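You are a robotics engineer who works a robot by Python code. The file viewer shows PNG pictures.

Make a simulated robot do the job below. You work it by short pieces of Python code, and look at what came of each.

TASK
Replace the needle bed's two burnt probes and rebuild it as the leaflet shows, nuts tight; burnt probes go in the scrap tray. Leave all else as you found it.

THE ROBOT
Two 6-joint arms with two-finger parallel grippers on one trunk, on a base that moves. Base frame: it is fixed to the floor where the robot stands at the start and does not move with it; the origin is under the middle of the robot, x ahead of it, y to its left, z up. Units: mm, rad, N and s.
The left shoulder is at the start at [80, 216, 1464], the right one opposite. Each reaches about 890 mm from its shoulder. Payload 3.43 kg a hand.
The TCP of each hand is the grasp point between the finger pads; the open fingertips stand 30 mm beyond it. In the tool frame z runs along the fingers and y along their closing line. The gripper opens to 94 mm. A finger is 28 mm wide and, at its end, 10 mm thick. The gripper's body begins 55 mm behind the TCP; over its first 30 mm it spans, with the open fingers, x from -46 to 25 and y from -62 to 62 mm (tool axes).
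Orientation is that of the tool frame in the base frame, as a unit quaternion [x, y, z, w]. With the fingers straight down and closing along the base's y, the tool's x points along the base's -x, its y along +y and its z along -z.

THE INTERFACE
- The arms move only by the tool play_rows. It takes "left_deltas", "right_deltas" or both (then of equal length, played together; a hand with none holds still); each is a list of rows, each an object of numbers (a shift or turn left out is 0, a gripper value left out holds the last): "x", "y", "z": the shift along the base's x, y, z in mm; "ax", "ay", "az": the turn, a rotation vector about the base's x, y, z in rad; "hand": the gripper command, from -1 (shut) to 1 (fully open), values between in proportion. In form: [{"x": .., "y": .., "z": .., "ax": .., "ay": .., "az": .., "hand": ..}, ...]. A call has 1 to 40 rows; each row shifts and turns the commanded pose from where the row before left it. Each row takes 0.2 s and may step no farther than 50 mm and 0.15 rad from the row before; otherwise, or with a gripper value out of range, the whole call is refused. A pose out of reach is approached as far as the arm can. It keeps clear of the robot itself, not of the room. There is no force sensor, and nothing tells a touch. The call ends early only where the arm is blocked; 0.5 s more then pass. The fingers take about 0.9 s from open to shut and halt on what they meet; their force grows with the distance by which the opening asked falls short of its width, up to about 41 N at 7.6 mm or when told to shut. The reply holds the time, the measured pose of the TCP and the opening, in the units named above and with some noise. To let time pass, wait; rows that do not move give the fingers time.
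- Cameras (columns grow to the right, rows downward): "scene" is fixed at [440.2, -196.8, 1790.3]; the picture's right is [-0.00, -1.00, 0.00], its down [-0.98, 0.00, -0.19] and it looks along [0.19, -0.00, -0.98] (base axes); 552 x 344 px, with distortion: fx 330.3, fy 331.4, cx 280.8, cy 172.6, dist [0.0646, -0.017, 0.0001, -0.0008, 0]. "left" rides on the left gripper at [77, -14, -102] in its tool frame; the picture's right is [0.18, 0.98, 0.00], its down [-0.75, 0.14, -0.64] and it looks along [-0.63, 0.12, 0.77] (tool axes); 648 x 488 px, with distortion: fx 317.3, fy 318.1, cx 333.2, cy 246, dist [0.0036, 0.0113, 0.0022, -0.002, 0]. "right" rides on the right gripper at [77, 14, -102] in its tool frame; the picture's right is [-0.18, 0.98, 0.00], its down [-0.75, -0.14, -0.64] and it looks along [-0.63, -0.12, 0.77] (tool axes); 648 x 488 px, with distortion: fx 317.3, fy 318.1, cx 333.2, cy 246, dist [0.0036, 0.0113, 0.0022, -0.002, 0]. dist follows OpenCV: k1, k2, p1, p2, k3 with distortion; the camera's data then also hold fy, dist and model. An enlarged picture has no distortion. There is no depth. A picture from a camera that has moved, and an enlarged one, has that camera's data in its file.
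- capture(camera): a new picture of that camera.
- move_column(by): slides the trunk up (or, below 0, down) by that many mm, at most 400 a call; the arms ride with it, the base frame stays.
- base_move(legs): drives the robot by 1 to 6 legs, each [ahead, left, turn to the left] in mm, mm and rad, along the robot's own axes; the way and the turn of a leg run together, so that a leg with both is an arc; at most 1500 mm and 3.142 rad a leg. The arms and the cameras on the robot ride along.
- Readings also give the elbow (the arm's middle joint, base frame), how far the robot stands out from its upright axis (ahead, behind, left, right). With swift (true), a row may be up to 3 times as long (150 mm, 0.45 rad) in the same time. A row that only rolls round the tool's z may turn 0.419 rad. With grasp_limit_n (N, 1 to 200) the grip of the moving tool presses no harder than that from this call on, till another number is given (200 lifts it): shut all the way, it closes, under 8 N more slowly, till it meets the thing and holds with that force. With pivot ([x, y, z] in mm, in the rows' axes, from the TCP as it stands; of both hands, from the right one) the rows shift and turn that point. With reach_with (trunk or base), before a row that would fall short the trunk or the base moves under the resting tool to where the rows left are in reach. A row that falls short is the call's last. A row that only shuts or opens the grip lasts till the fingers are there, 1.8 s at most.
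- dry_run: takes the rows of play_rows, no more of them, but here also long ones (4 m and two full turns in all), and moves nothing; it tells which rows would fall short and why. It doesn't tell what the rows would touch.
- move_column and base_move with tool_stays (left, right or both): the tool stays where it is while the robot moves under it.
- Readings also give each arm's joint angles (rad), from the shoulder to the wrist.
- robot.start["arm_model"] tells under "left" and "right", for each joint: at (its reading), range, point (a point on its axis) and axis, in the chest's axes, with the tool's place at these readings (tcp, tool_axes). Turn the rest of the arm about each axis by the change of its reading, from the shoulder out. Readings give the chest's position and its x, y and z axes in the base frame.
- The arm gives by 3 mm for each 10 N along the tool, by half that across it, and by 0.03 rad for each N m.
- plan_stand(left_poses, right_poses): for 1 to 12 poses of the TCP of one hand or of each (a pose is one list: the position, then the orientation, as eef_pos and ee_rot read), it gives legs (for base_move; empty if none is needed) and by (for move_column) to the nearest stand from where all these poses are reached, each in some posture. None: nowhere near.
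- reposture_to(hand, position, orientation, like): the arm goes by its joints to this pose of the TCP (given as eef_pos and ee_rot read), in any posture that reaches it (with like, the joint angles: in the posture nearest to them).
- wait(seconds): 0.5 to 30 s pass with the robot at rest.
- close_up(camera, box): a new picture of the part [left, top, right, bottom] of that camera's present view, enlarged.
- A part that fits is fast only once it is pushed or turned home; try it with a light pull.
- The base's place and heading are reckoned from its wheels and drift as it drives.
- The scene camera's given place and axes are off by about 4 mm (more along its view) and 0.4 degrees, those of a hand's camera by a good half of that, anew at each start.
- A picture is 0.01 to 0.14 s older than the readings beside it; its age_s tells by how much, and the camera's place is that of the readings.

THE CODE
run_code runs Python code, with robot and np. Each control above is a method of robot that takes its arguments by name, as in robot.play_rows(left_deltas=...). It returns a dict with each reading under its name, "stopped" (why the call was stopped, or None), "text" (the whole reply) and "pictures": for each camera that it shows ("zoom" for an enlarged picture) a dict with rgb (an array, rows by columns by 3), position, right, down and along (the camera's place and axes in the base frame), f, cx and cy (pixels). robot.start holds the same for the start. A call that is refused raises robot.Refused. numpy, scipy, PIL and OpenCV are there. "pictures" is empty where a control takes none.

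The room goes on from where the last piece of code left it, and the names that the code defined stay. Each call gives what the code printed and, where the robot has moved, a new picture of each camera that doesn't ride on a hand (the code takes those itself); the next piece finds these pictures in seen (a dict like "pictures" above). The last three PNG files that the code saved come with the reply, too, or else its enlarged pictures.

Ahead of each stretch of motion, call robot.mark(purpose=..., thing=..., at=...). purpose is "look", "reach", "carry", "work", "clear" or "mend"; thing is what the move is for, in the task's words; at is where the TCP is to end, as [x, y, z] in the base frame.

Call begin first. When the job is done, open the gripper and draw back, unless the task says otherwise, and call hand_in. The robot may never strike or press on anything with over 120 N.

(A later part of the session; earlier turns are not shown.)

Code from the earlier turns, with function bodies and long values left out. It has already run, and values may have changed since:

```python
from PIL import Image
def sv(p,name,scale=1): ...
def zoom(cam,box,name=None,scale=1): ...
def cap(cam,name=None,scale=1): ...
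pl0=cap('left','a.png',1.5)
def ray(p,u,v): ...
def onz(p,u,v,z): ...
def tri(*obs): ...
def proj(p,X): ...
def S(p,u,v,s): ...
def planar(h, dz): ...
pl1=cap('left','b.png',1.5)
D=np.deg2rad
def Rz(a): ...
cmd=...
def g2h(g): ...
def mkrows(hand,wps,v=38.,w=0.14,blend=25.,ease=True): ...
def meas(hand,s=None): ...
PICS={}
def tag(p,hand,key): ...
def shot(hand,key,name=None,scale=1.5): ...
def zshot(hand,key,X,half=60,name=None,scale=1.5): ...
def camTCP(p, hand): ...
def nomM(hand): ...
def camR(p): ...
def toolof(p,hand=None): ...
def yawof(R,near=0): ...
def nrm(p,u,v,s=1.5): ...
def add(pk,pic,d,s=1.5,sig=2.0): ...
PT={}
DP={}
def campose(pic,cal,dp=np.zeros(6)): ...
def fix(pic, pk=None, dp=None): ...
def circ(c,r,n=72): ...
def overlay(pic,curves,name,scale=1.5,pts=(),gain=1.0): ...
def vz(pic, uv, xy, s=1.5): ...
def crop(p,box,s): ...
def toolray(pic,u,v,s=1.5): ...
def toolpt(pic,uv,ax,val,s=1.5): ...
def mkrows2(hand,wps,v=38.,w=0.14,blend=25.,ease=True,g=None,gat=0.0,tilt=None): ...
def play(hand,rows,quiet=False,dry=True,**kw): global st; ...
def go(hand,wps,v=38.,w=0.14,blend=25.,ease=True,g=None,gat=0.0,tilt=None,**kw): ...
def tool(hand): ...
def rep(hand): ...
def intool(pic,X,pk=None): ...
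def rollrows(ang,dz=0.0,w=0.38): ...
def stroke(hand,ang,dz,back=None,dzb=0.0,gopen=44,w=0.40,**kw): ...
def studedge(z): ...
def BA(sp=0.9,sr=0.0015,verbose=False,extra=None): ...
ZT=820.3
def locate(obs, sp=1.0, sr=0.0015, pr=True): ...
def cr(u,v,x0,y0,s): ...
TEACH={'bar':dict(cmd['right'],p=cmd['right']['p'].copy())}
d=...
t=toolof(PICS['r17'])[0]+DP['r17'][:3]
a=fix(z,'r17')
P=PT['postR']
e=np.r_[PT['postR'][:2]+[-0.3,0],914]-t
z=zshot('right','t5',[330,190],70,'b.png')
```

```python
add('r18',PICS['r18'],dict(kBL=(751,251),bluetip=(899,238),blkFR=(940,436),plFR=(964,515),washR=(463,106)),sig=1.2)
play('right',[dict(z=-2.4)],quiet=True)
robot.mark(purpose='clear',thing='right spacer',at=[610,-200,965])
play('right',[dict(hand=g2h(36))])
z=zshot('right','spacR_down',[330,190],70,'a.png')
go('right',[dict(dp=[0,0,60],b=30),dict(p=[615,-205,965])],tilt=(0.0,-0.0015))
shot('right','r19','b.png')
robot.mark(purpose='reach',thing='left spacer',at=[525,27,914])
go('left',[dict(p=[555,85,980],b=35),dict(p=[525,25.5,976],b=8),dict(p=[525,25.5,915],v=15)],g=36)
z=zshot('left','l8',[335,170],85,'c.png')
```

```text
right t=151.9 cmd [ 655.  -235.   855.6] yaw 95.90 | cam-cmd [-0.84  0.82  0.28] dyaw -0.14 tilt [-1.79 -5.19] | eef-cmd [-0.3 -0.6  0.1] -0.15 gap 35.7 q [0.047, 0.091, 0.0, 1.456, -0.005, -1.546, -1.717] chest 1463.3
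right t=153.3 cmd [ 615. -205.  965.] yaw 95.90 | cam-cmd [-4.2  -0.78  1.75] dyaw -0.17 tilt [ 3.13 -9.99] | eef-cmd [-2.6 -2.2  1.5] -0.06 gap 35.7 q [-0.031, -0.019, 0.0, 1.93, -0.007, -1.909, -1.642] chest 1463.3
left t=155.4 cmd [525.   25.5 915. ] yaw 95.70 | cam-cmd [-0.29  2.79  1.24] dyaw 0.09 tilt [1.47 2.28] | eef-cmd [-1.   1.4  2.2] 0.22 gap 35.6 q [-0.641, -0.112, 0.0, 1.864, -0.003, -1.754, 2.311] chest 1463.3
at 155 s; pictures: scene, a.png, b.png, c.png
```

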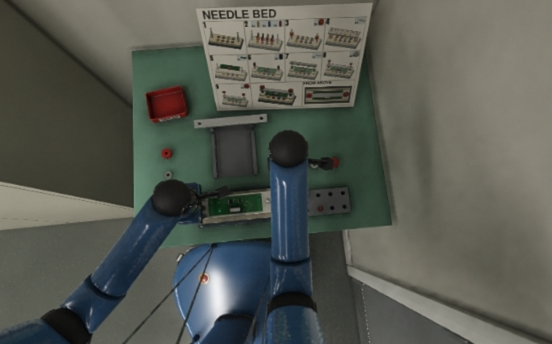

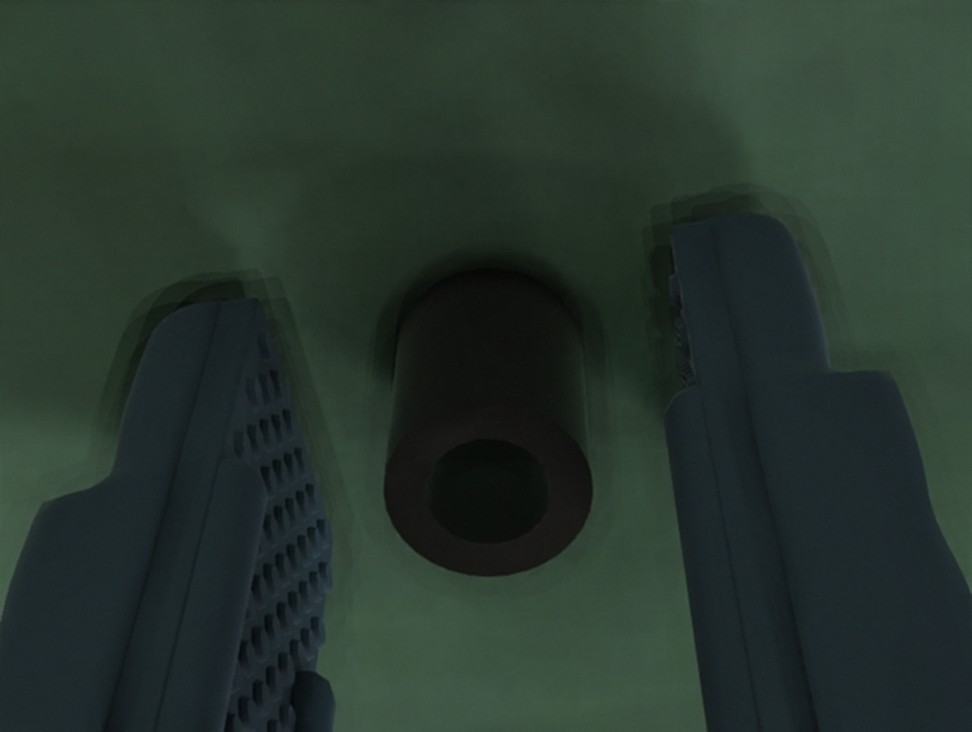

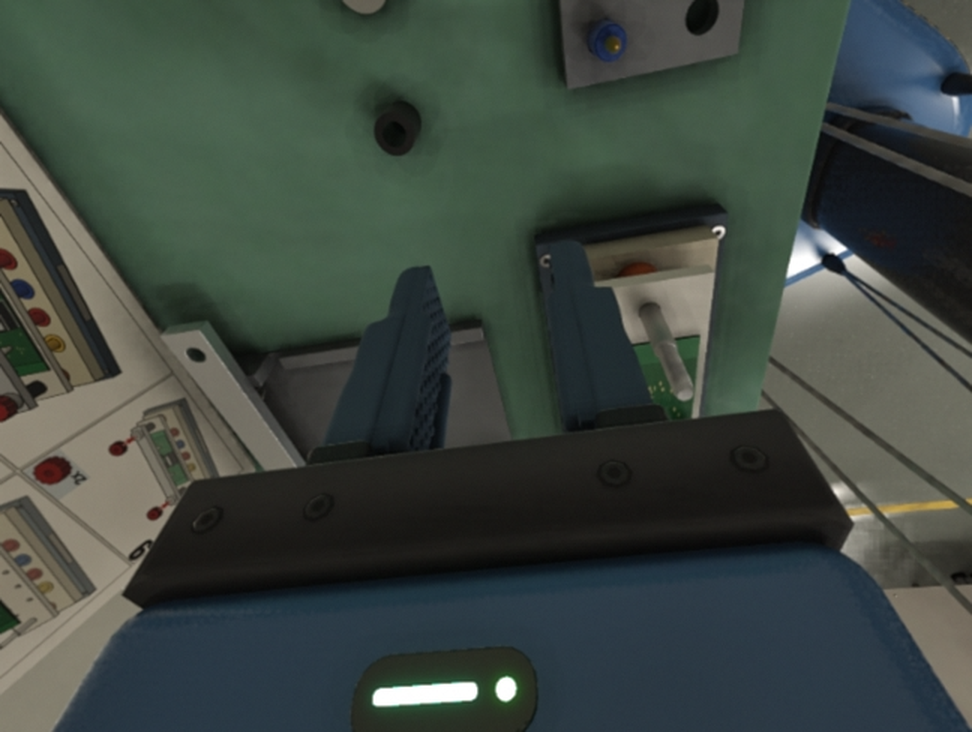

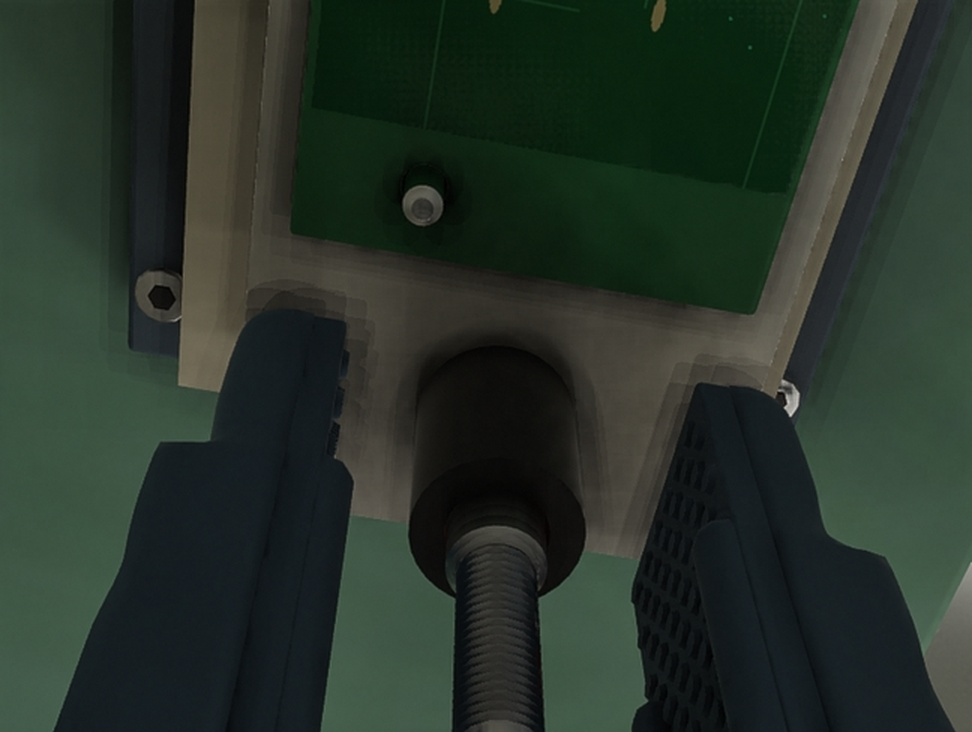

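```python
d=dict(scrBL=(162,297),blkBL=(178,385),pcbBL=(290,233),pcbFL=(755,314),pinL=(422,208))
add('l8',PICS['l8'],d)
add('r19',PICS['r19'],dict(postR=(686,394),scrFR=(719,232),kBL=(568,87),kFL=(738,54),Hf1=(702,15),bluetip=(614,46),spacR=(396,134),barholeR=(196,355)),sig=1.2)
add('r16',PICS['r16'],dict(barholeL=(461,413)),sig=1.2)
x,t,R=locate([(PICS['l8'],d)])
e=np.r_[PT['postL'][:2],914.5]-t; print(e); assert np.linalg.norm(e)<4
play('left',[dict(x=e[0],y=e[1],z=e[2]),dict(hand=-1)])
z=zshot('left','spacL_grip',[340,195],70)
robot.mark(purpose='carry',thing='left spacer',at=[560,130,856])
go('left',[dict(dp=[0,0,68],v=14,b=5),dict(p=[548,85,975],b=30),dict(p=[560,130,900],b=20),dict(p=[560,130,cmd['left']['p'][2]-877.7+ZT-0.5],v=14)])
z=zshot('left','t6',[340,195],70)
Image.fromarray(np.hstack([PICS['spacL_grip']['rgb'],z['rgb']])).point(lambda v:min(255,v*1.6)).save('a.png')
```

```text
locate res [-0.26  0.25  0.09 -0.36  0.43 -0.11 -0.03 -0.21  0.    0.37] TCP [523.43  28.09 915.94] -cmd [-1.57  2.59  0.94] yaw 95.79 tilt [1.45 2.25]
[ 1.52 -0.77 -1.44]
left t=156.3 cmd [526.52  24.73 913.56] yaw 95.70 | cam-cmd [-0.7   2.41  1.37] dyaw 0.12 tilt [1.01 1.96] | eef-cmd [-1.52  2.07  0.74] 0.14 gap 16.6 q [-0.641, -0.106, 0.0, 1.857, -0.003, -1.751, 2.311] chest 1463.3
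left t=159.2 cmd [560.   130.   855.66] yaw 95.70 | cam-cmd [0.76 2.39 0.29] dyaw 0.04 tilt [0.31 2.01] | eef-cmd [0.9  1.9  0.24] 0.22 gap 16.6 q [-0.283, -0.143, 0.0, 1.71, -0.003, -1.567, 1.953] chest 1463.3
at 159 s; pictures: scene, a.png
```

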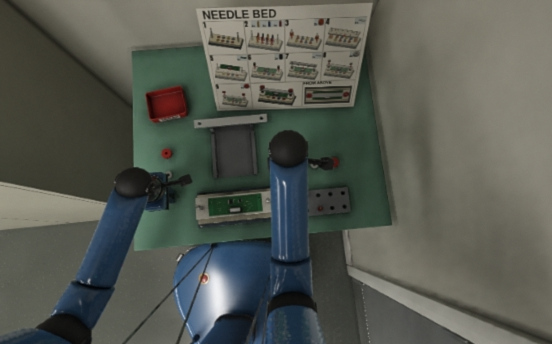

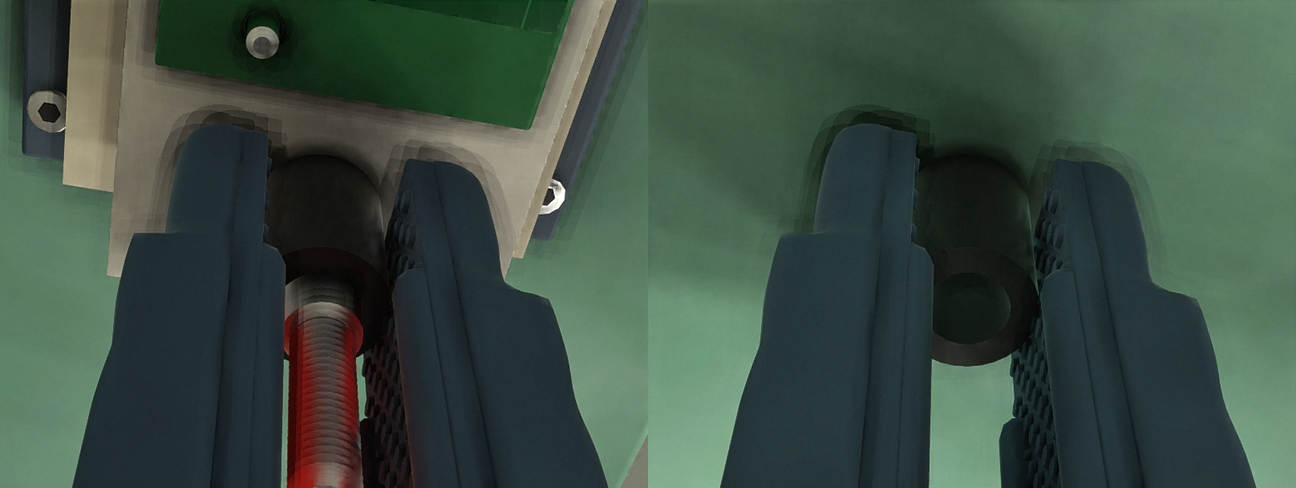

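```python
robot.mark(purpose='clear',thing='left spacer',at=[560,160,965])
play('left',[dict(hand=g2h(36))])
z=zshot('left','spacL_down',[340,195],70)
go('left',[dict(dp=[0,0,60],b=30),dict(p=[562,160,965])])
BA(); MID=(PT['postL']+PT['postR'])/2
robot.mark(purpose='reach',thing='plate with board',at=[MID[0],MID[1],898])
go('right',[dict(p=[570,-120,975],b=35),dict(p=[MID[0]-0.8,MID[1]-0.3,962],b=18),dict(p=[MID[0]-0.8,MID[1]-0.3,930],v=15)],g=78,tilt=(0.0,-0.002))
shot('right','r20','a.png'); zshot('right','r20a',[310,70],70,'b.png'); zshot('right','r20b',[335,220],70,'c.png')
```

```text
left t=160.2 cmd [560.   130.   855.66] yaw 95.70 | cam-cmd [1.01 2.27 0.17] dyaw 0.04 tilt [0.72 1.86] | eef-cmd [1.1  1.8  0.14] 0.22 gap 35.7 q [-0.281, -0.143, 0.0, 1.71, -0.003, -1.567, 1.953] chest 1463.3
left t=161.7 cmd [562. 160. 965.] yaw 95.70 | cam-cmd [-1.06  2.15  2.28] dyaw 0.07 tilt [2.39 1.81] | eef-cmd [-0.3  0.5  1.8] 0.22 gap 35.7 q [-0.187, -0.141, 0.0, 2.058, -0.002, -1.916, 1.857] chest 1463.3
rms 0.52 worst [('r9', 'blkBR', 2.4), ('r3', 'plBR', 2.3), ('l3', 'plBL', 2.0), ('l2', 'postL', 1.9)]
calR [ 2.57  1.37 -3.03  0.85 -0.68 -2.27] calL [-0.78 -2.22  1.13  1.14 -4.08  4.55] sdL [0.57 0.55 0.66 1.44 1.84 1.75]
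right t=163.7 cmd [533.43 -64.43 930.  ] yaw 95.90 | cam-cmd [-1.84  1.89  1.16] dyaw -0.27 tilt [-0.25 -1.78] | eef-cmd [-2.03  0.13  0.8 ] -0.15 gap 78.2 q [-0.525, -0.143, 0.0, 1.944, 0.0, -1.803, -1.145] chest 1463.3
at 164 s; pictures: scene, a.png, b.png, c.png
```

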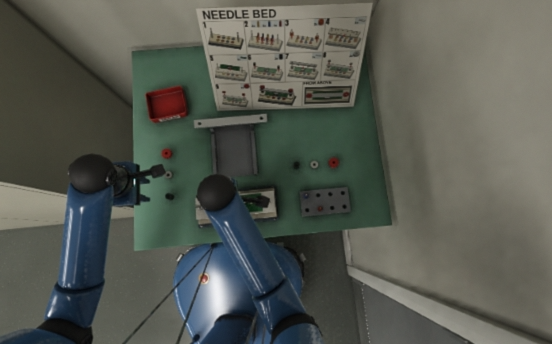

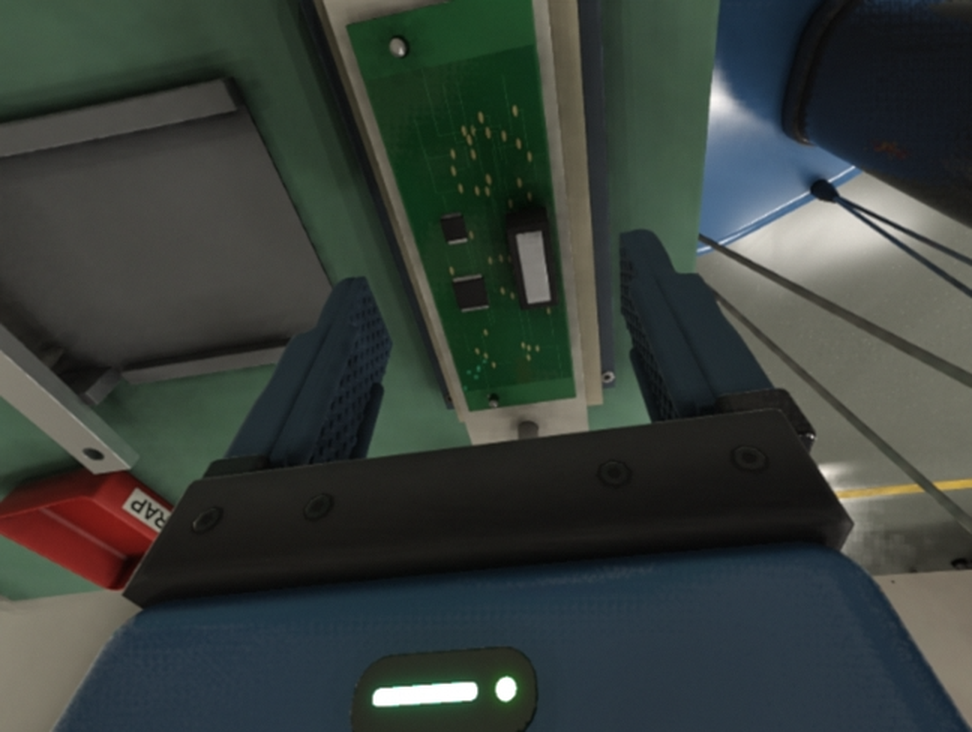

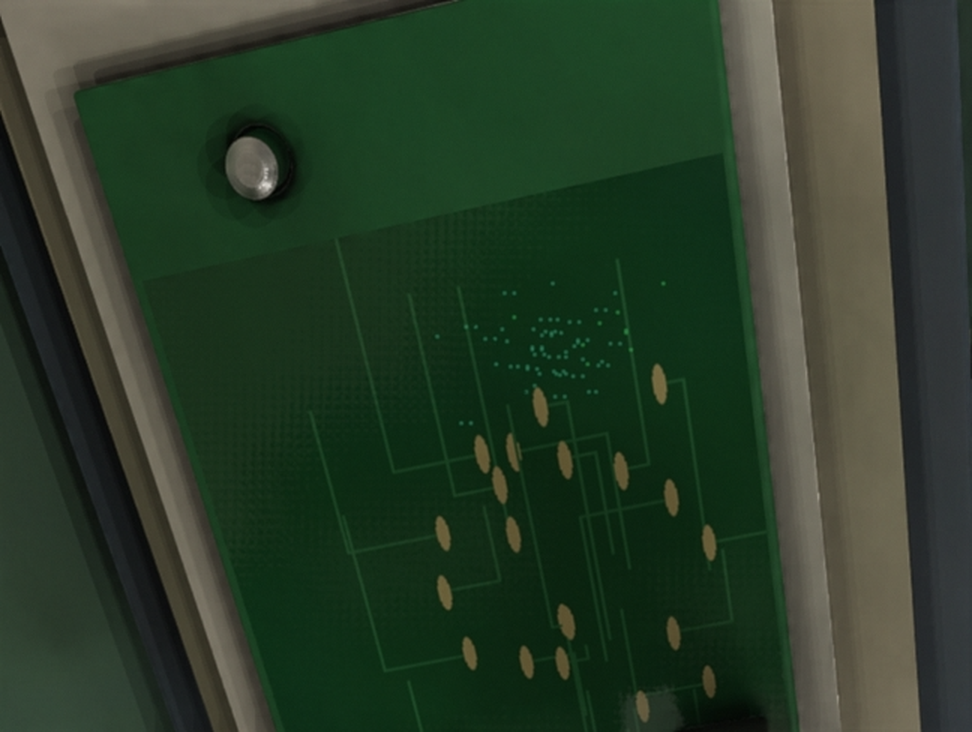

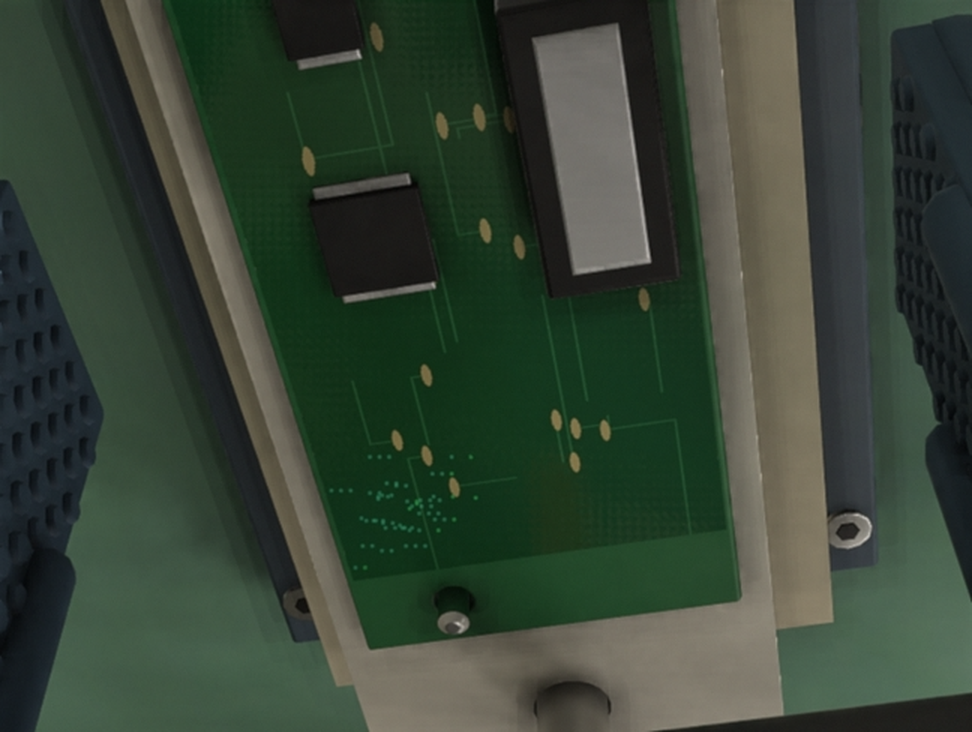

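```python
add('r20',PICS['r20a'],dict(pcbBR=(75,95),pinR=(249,168)))
add('r20',PICS['r20b'],dict(pcbBL=(370,649),pcbFL=(741,599),pinL=(454,625),scrFL=(850,530),blkFL=(832,623),blkBL=(337,686)))
add('r20',PICS['r20'],dict(railFRo=(224,82),railFRi=(236,111),railBLi=(122,373),railBLo=(131,385),barholeL=(93,454)),sig=1.5)
BA(); t=toolof(PICS['r20'])[0]+DP['r20'][:3]; print(t,t-cmd['right']['p'])
PLC=np.mean([PT[k] for k in ['plFL','plFR','plBL','plBR']],0); print(PLC,MID,[PT[k] for k in ['pinL','pinR','pcbBL','pcbBR','pcbFL','pcbFR']])
e=np.r_[PLC[:2],898.5]-t; print(e)
go('right',[dict(dp=e,yaw=D(96.0))],v=13)
shot('right','plate_pre','a.png')
play('right',[dict(hand=-1)])
shot('right','plate_grip','b.png'); zshot('right','plate_gripA',[310,80],80); zshot('right','plate_gripB',[335,230],70,'c.png')
TEACH['plate']=dict(cmd['right'],p=cmd['right']['p'].copy())
```

```text
rms 0.51 worst [('r9', 'blkBR', 2.4), ('r3', 'plBR', 2.3), ('l2', 'postL', 2.0), ('r10', 'barFR', 1.9)]
calR [ 2.6   1.37 -3.03  0.85 -0.78 -2.15] calL [-0.85 -2.24  1.16  1.15 -4.02  4.62] sdL [0.55 0.55 0.65 1.43 1.81 1.73]
[531.89 -62.81 931.03] [-1.54  1.63  1.03]
[534.2  -64.23 877.73] [534.23 -64.13 936.59] [array([539.44,   3.79, 884.1 ]), array([ 552.72, -129.65,  884.32]), array([551.52,  11.83, 879.34]), array([ 566.2 , -135.01,  878.98]), array([502.11,   6.67, 879.42]), array([ 517.11, -139.81,  879.01])]
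[  2.32  -1.42 -32.53]
right t=164.8 cmd [535.75 -65.85 897.47] yaw 96.00 | cam-cmd [0.37 1.24 2.28] dyaw -0.31 tilt [-1.28 -0.49] | eef-cmd [-0.55 -0.45  2.33] -0.25 gap 78.2 q [-0.515, -0.141, 0.0, 1.843, 0.0, -1.703, -1.155] chest 1463.3
right t=166.1 cmd [535.75 -65.85 897.47] yaw 96.00 | cam-cmd [-2.45  1.16  1.59] dyaw -0.31 tilt [-2.36 -0.3 ] | eef-cmd [-1.15 -0.75  0.03] -0.16 gap 57.3 q [-0.515, -0.143, 0.0, 1.843, 0.002, -1.703, -1.155] chest 1463.3
at 166 s; pictures: scene, a.png, b.png, c.png
```

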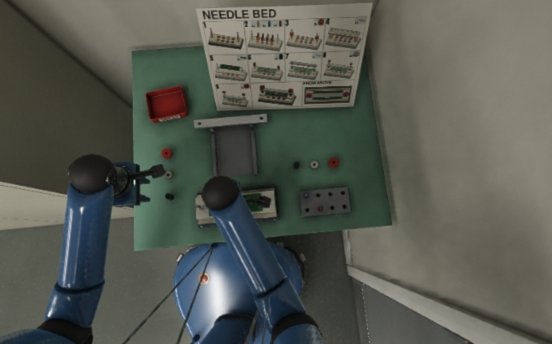

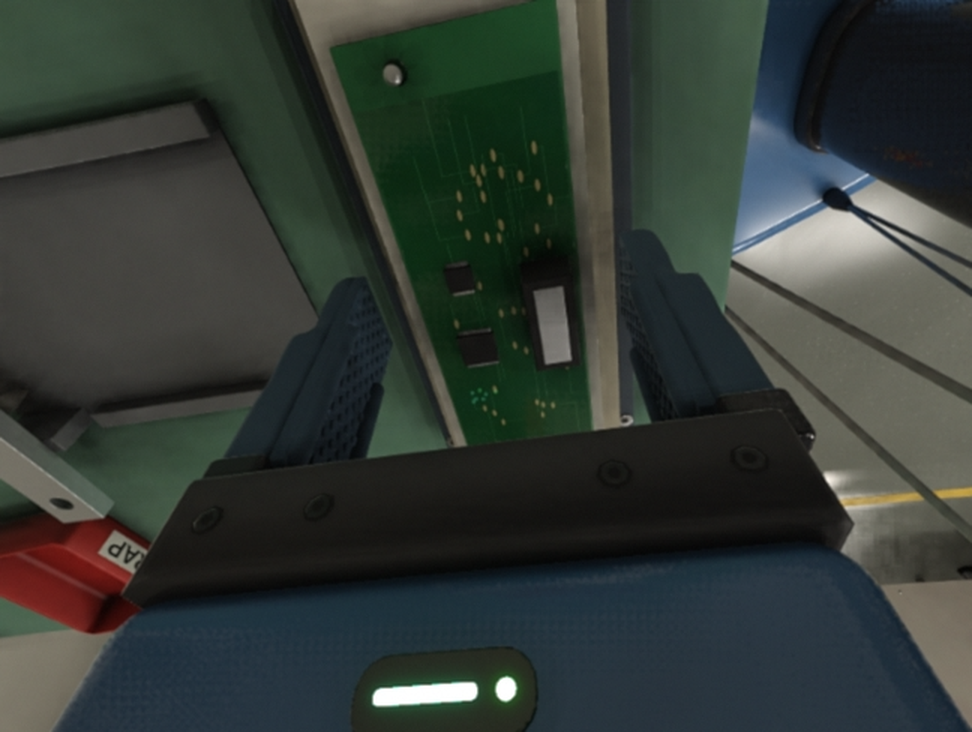

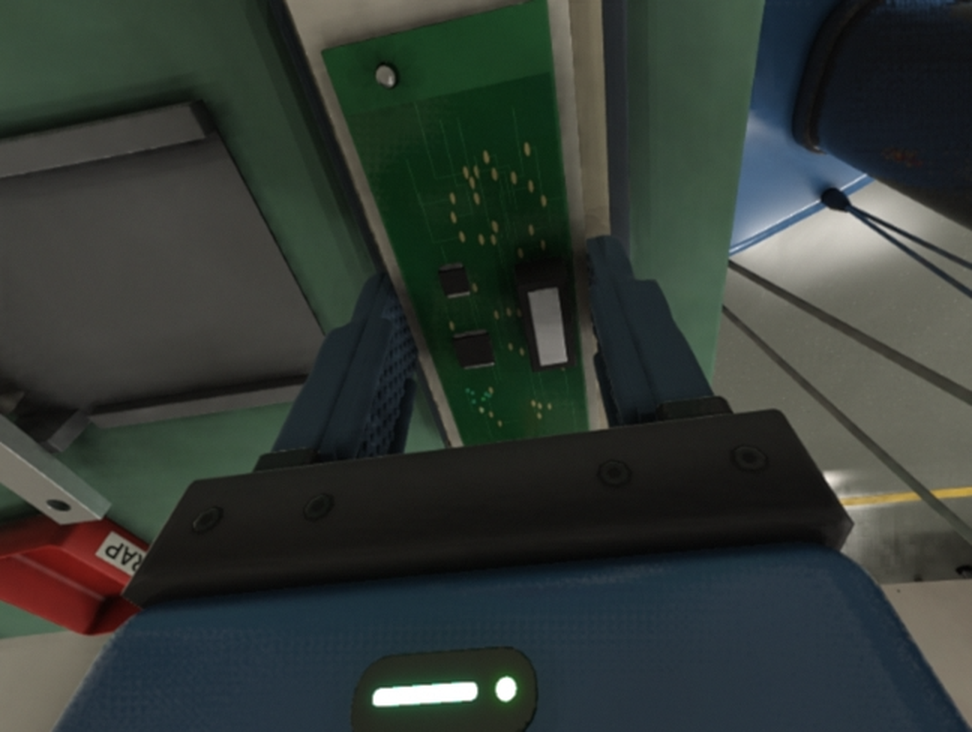

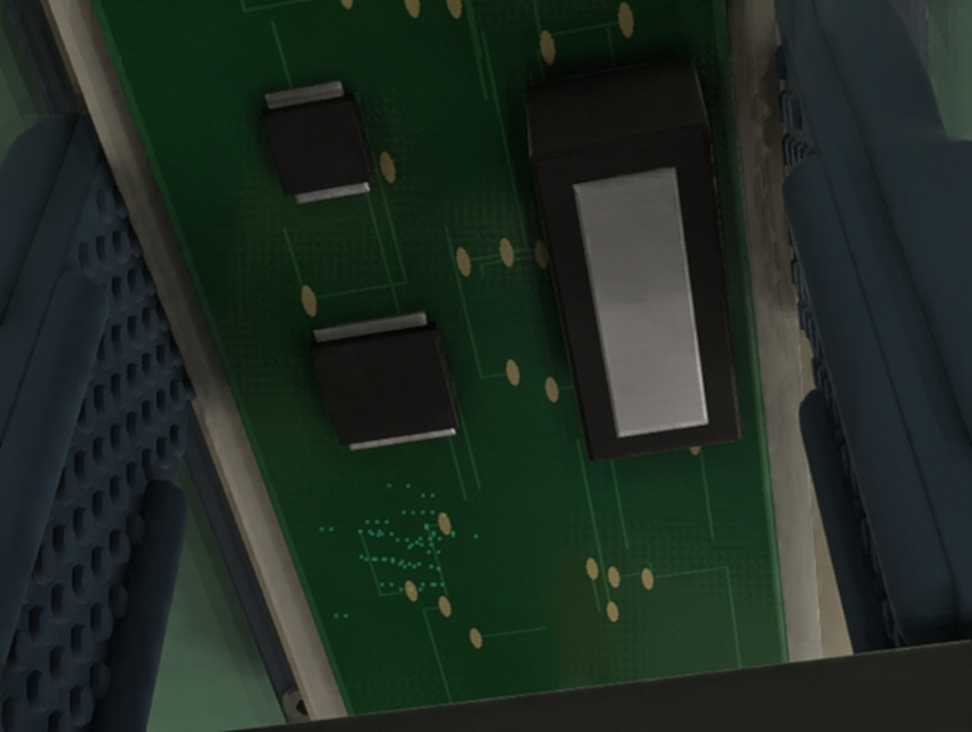

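```python
robot.mark(purpose='carry',thing='plate with board',at=[672,-50,856])
go('right',[dict(dp=[-1.4,0,8],v=5,b=1),dict(dp=[-0.8,0.8,28])],v=9)
shot('right','plate_mid','a.png'); t,_,_=tool('right'); assert t[2]-cmd['right']['p'][2]>-3
go('right',[dict(dp=[-0.5,0.5,38])],v=10)
shot('right','plate_up','b.png'); zoom('scene',[185,170,295,240],'c.png',1.5)
```

```text
right t=167.6 cmd [533.55 -65.05 933.47] yaw 96.00 | cam-cmd [ 0.49  0.35 -0.14] dyaw -0.36 tilt [-1.66  0.59] | eef-cmd [ 0.95 -1.35  1.33] -0.16 gap 57.3 q [-0.515, -0.138, 0.0, 1.95, 0.0, -1.813, -1.155] chest 1463.3
right t=169.3 cmd [533.05 -64.55 971.47] yaw 96.00 | cam-cmd [ 1.1  -0.13  0.9 ] dyaw -0.23 tilt [ 0.22 -0.37] | eef-cmd [ 1.15 -2.05  1.03] -0.16 gap 57.3 q [-0.518, -0.12, 0.0, 2.056, 0.0, -1.936, -1.152] chest 1463.3
at 169 s; pictures: scene, a.png, b.png, c.png
```

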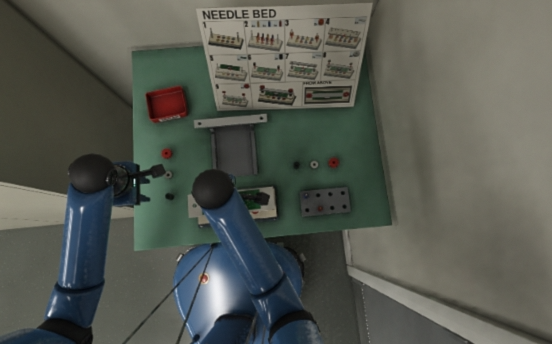

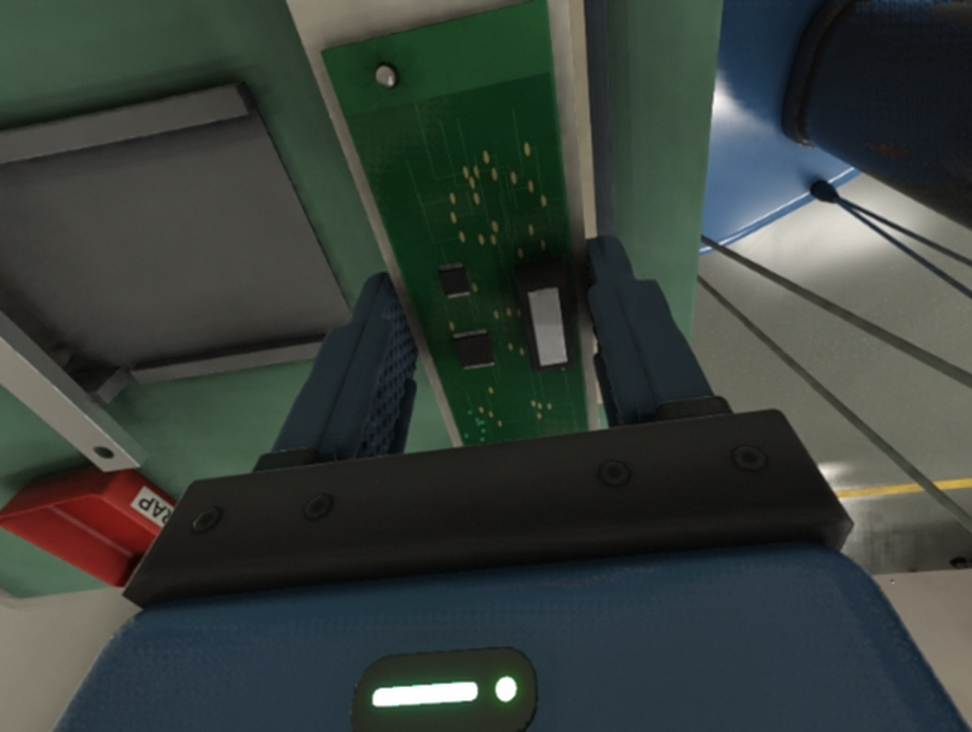

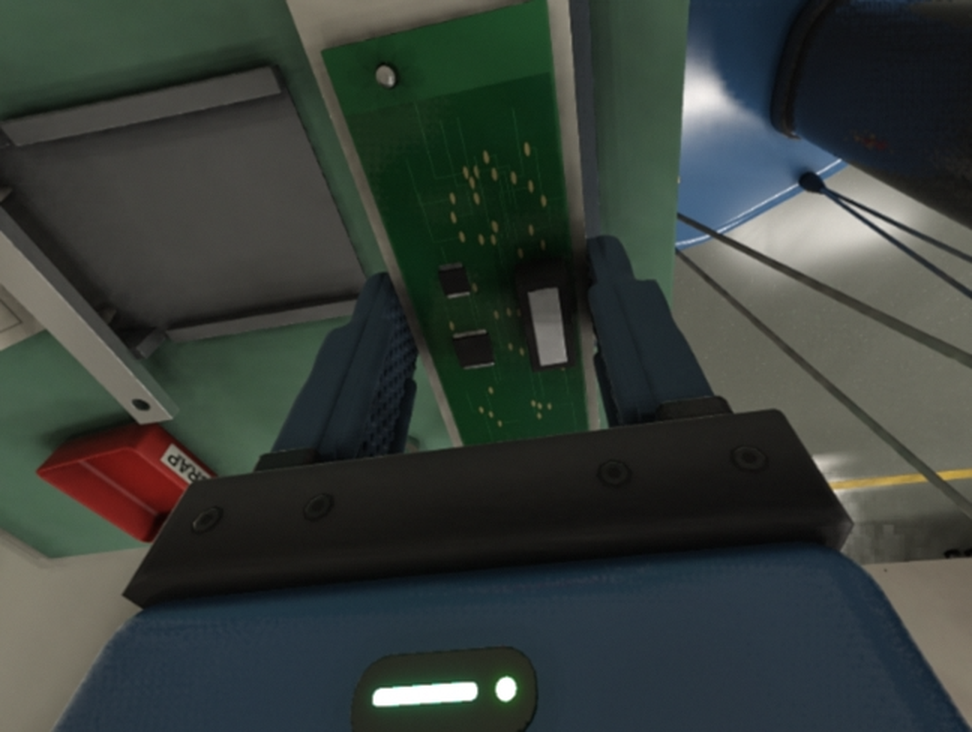

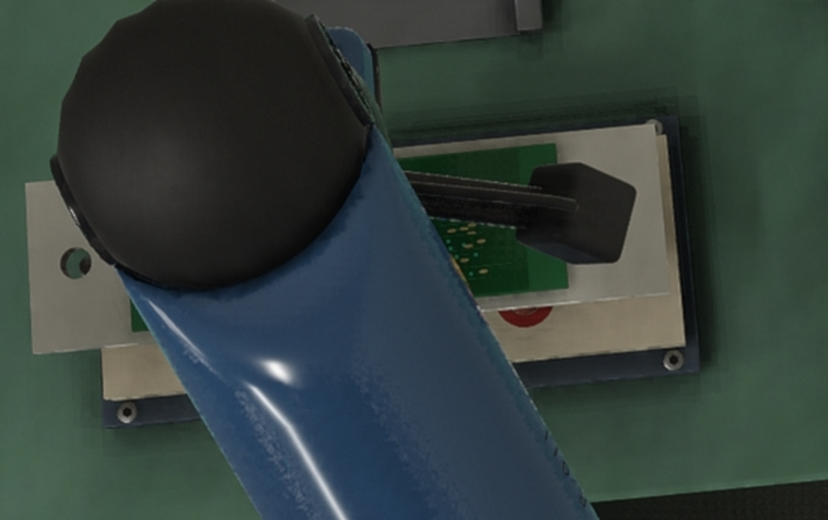

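```python
zshot('right','plate_upL',[110,240],75); zshot('right','plate_upR',[110,75],70)
go('right',[dict(p=[610,-56,968],b=40),dict(p=[676,-50,915],b=25),dict(p=[676,-50,861],v=14)],v=30)
shot('right','r21','a.png')
```

```text
right t=171.9 cmd [676. -50. 861.] yaw 96.00 | cam-cmd [ 1.    0.53 -0.07] dyaw -0.32 tilt [-1.38 -2.08] | eef-cmd [ 0.2  1.3 -1.3] -0.16 gap 57.3 q [-0.386, 0.248, 0.0, 1.264, 0.0, -1.511, -1.285] chest 1463.3
at 172 s; pictures: scene, a.png
```

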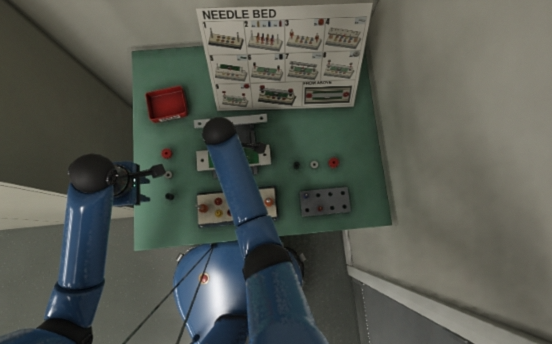

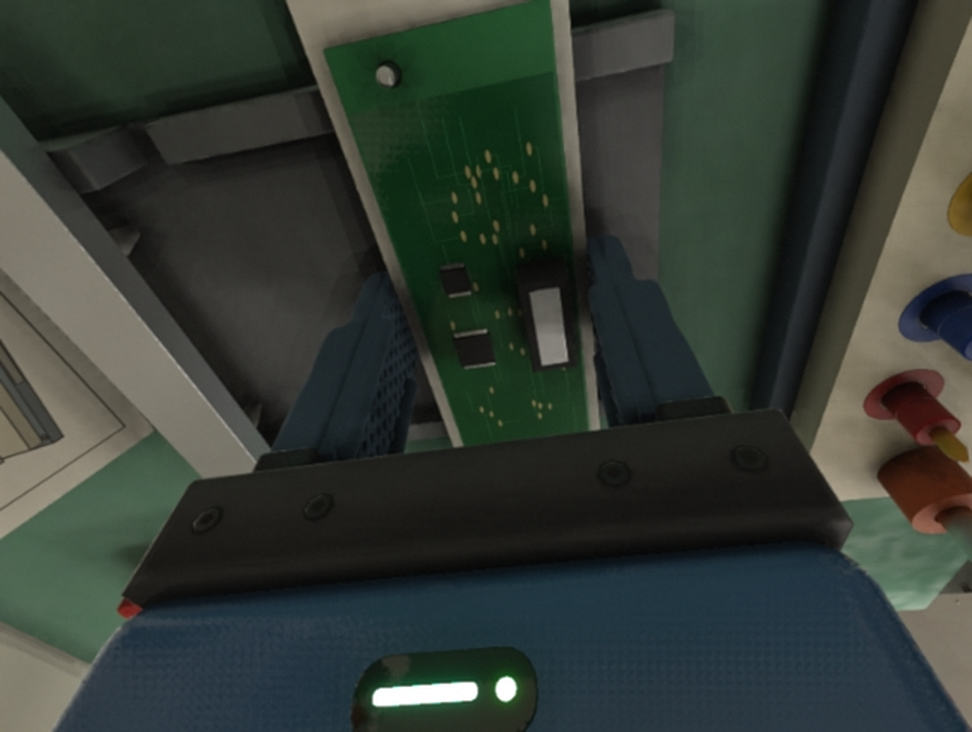

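```python
play('right',[dict(z=-5.0)],quiet=True)
robot.mark(purpose='clear',thing='plate with board',at=[676,-50,910])
play('right',[dict(hand=g2h(78))])
shot('right','plate_set','a.png'); TEACH['plate_rest']=dict(cmd['right'],p=cmd['right']['p'].copy())
robot.mark(purpose='reach',thing='red spare probe',at=[528,-301,872])
go('right',[dict(dp=[0,0,60],b=30),dict(p=[625,-85,975],b=30),dict(p=[575,-120,982])])
shot('right','r22','b.png')
zoom('scene',[185,170,295,240],'c.png',2)
```

```text
right t=173.1 cmd [676. -50. 856.] yaw 96.00 | cam-cmd [ 0.12  0.11 -1.42] dyaw -0.32 tilt [-3.19 -1.29] | eef-cmd [ 0.7 -1.1 -0.4] -0.25 gap 77.6 q [-0.386, 0.248, 0.0, 1.248, 0.0, -1.499, -1.286] chest 1463.3
right t=175.0 cmd [ 575. -120.  982.] yaw 96.00 | cam-cmd [0.52 0.32 0.4 ] dyaw -0.38 tilt [-2.04 -1.17] | eef-cmd [ 0.4 -1.1 -0.2] -0.25 gap 77.6 q [-0.3, -0.066, 0.0, 2.033, 0.0, -1.967, -1.372] chest 1463.3
at 175 s; pictures: scene, a.png, b.png, c.png
```

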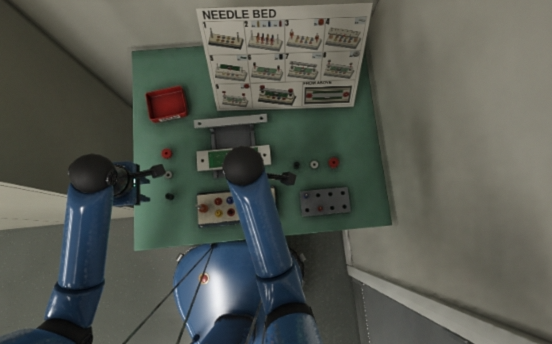

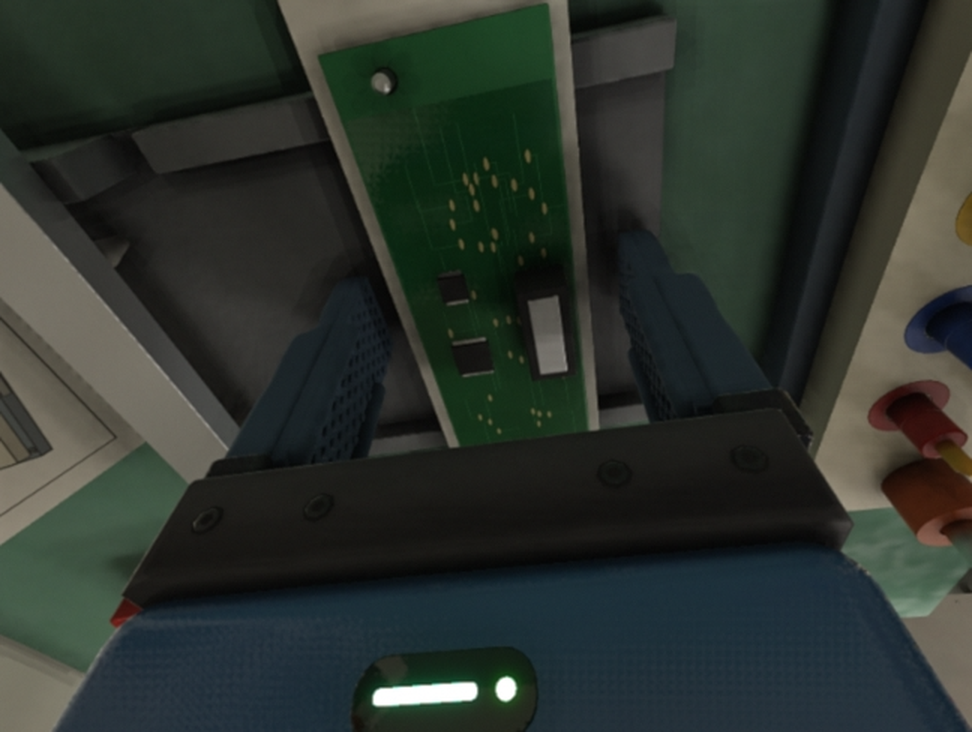

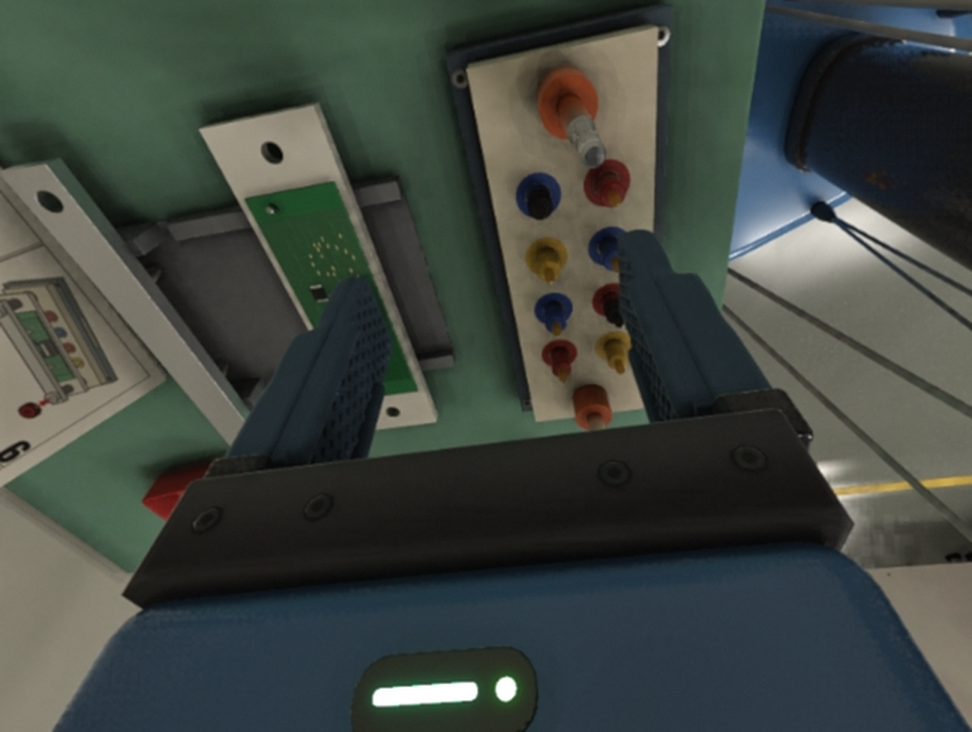

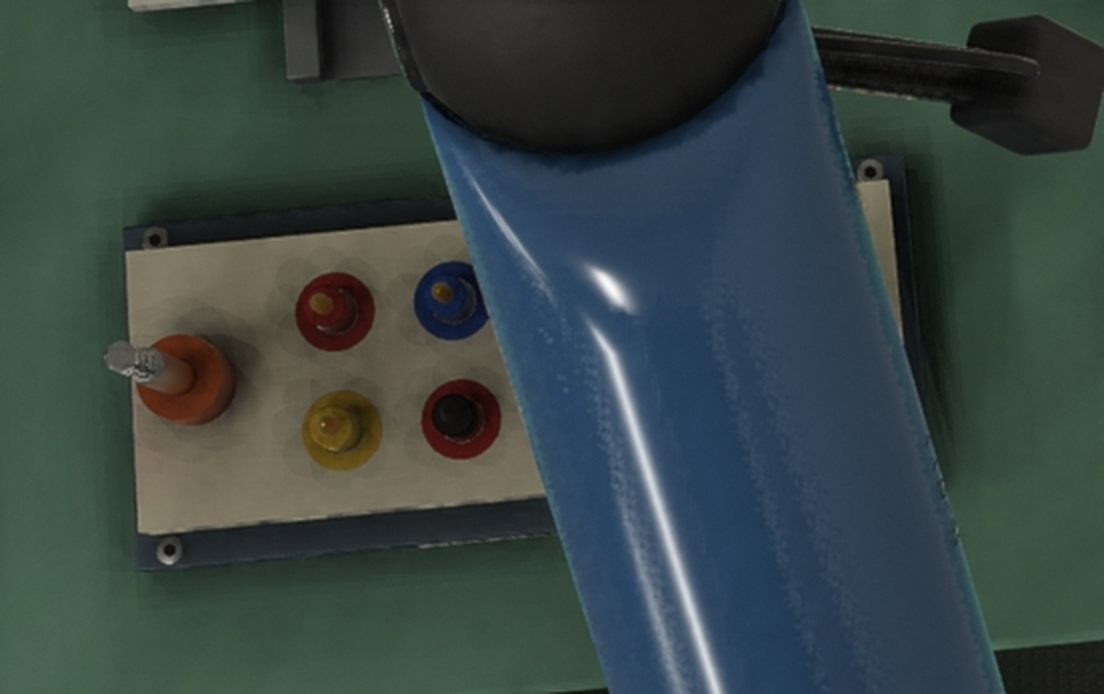

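```python
zshot('right','r22a',[375,95],85,'a.png'); zshot('right','r22b',[385,205],85,'b.png'); zshot('right','r22c',[130,150],100,'c.png'); zshot('right','r22d',[270,260],50)
```

```text
at 175 s; pictures: a.png, b.png, c.png
```

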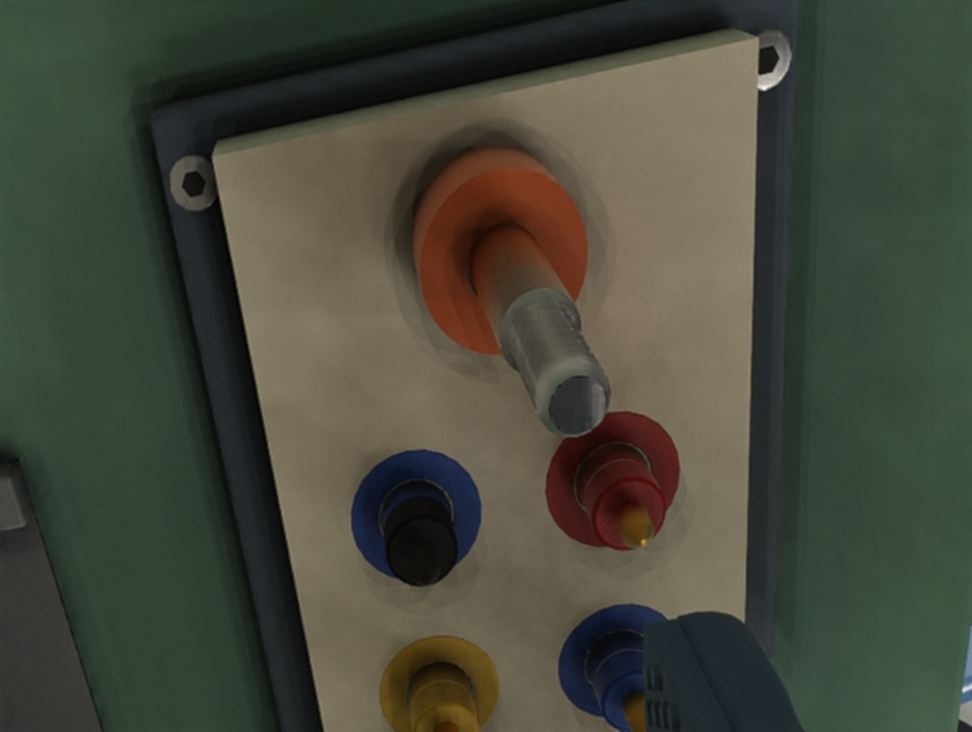

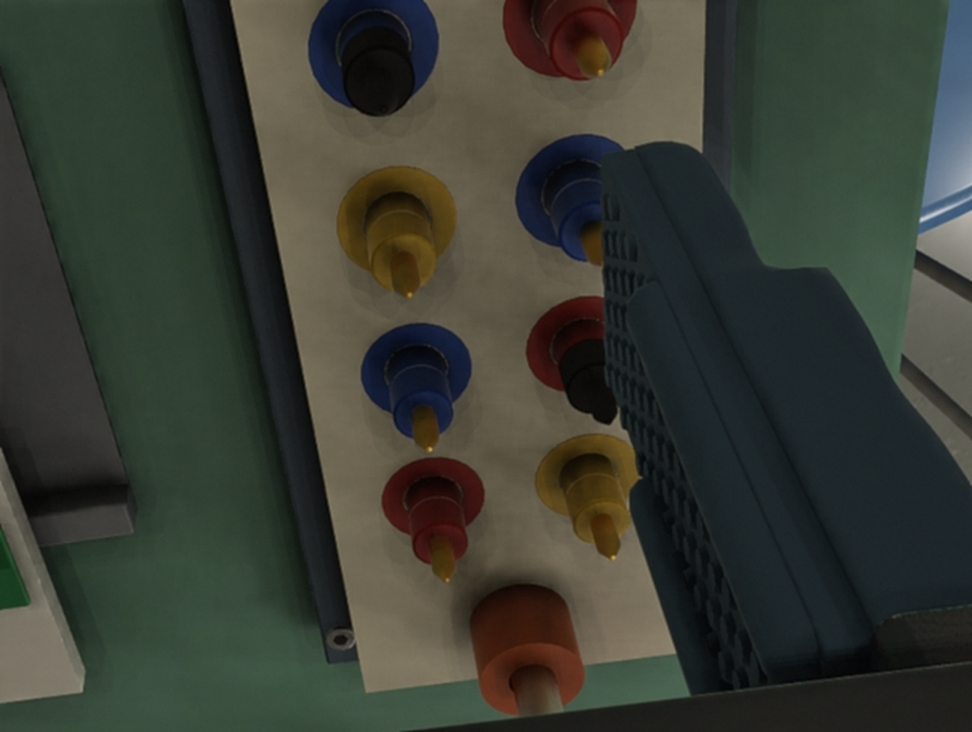

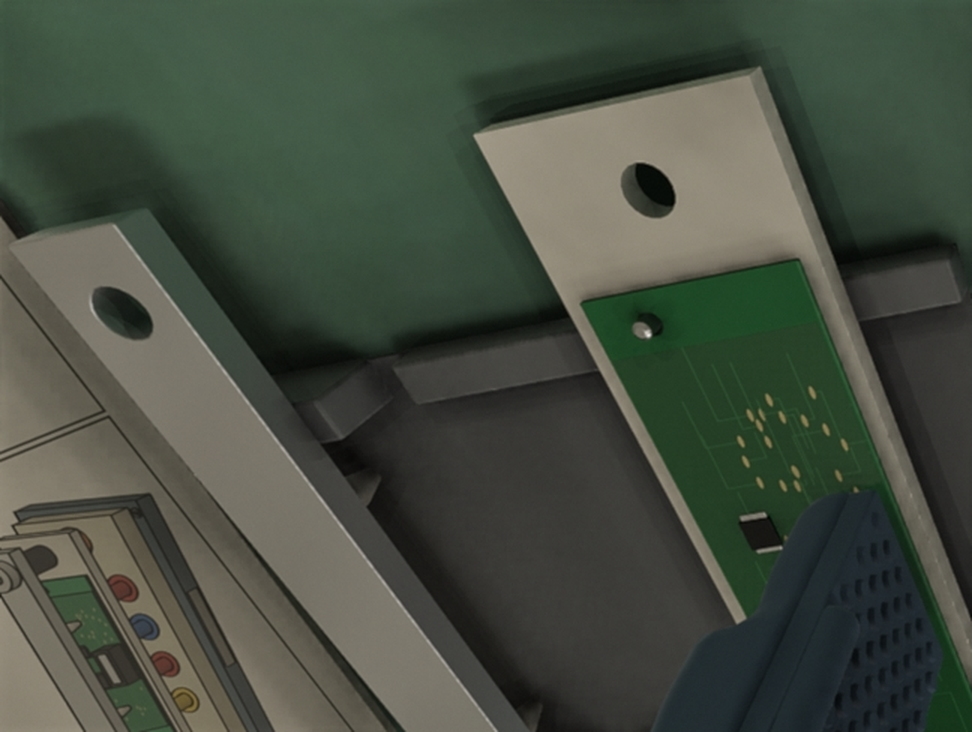

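```python
add('r22',PICS['r22a'],dict(scrBR=(193,184),scrFR=(767,59),blkBR=(212,156),blkFR=(758,38),postR=(577,405)))
add('r22',PICS['r22b'],dict(scrBL=(340,639),blkBL=(366,692),railFLo=(133,532)))
add('r22',PICS['r22c'],dict(barholeR=(121,313),railBRo=(394,368),railBRi=(416,405),railFRi=(961,299),blkR_fi=(338,441)))
BA(); print(DP['r22'],[PT[k] for k in ['blkBR','blkFR','blkBL','blkFL']])
ZB=np.mean([PT[k][2] for k in ['blkBR','blkFR','blkBL','blkFL']]); print('ZB',ZB)
a=fix(PICS['r22a'],'r22'); b=fix(PICS['r22b'],'r22')
MID=(PT['postL']+PT['postR'])/2; u=PT['postL']-PT['postR']; UL=np.r_[u[:2]/np.linalg.norm(u[:2]),0]; UX=np.array([UL[1],-UL[0],0])
def bed(X): d=np.array(X)-MID; return np.array([d@UX,d@UL,X[2]])
SOCK={}
for n,p,uv in [('b4',a,(416,514)),('f4',a,(612,480)),('b3',b,(397,221)),('b2',b,(416,369)),('b1',b,(433,497)),('f1',b,(586,476))]:
    X=onz(*S(p,*uv,1.5),ZB+0.2); SOCK[n]=X; print(n,X,bed(X))
for n,uv in [('b3',(409,296)),('b2',(430,451)),('b1',(448,581)),('f1',(614,558)),('f4',(600,76))]: print('tip',n,vz(b,uv,SOCK[n]))
for n,uv in [('b3',(402,260)),('b2',(423,414)),('b1',(441,544)),('f1',(601,521)),('f4',(586,43)),('b4',(378,80))]: print('body top',n,vz(b,uv,SOCK[n]))
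print('tray',[tri(S(fix(pl1,'l1'),*p,1.5),S(fix(pl0,'l0'),*q,1.5))[0] for p,q in [((575,234),(520,410)),((430,239),(411,414)),((411,113),(397,346)),((580,106),(519,342))]])
```

```text
rms 0.52 worst [('r9', 'blkBR', 2.5), ('r3', 'plBR', 2.3), ('l2', 'postL', 2.0), ('l3', 'plBL', 1.9)]
calR [ 2.61  1.32 -3.03  0.85 -0.76 -2.38] calL [-0.82 -2.2   1.09  1.25 -4.09  4.73] sdL [0.55 0.54 0.64 1.43 1.79 1.72]
[ 0.47 -0.51 -0.02  0.    0.    0.  ] [array([ 584.92, -169.49,  849.53]), array([ 505.52, -177.52,  849.61]), array([562.94,  49.03, 849.94]), array([483.59,  41.17, 850.03])]
ZB 849.7767488740046
b4 [ 556.11 -113.53  849.98] [ 16.85 -51.37 849.98]
f4 [ 522.38 -116.57  849.98] [-17.02 -51.02 849.98]
b3 [552.66 -79.56 849.98] [ 16.82 -17.23 849.98]
b2 [549.4  -45.93 849.98] [ 16.94  16.55 849.98]
b1 [545.99 -12.02 849.98] [ 16.94  50.64 849.98]
f1 [512.54 -15.08 849.98] [-16.64  50.94 849.98]
tip b3 (np.float64(878.2540169609246), 0.0810264156025982)
tip b2 (np.float64(878.580967802611), 0.15550361123027484)
tip b1 (np.float64(878.096201450305), 0.3607988521221835)
tip f1 (np.float64(877.8082094932352), 0.6023598785618051)
tip f4 (np.float64(879.0762595898359), 0.33399342506628704)
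body top b3 (np.float64(865.2102373397104), 0.2642809621064951)
body top b2 (np.float64(866.2096629854448), 0.04319597660304528)
body top b1 (np.float64(866.2021786689152), 0.1265557060169072)
body top f1 (np.float64(865.7298588560191), 0.2701248373912805)
body top f4 (np.float64(865.4339703891139), 0.01900778395669635)
body top b4 (np.float64(866.0156109192628), 0.2617954619112269)
tray [array([870.88, 219.16, 847.73]), array([893.54, 113.85, 849.67]), array([811.86,  95.67, 848.53]), array([788.8 , 199.86, 847.76])]
at 175 s; pictures: none, as the robot has not moved
```

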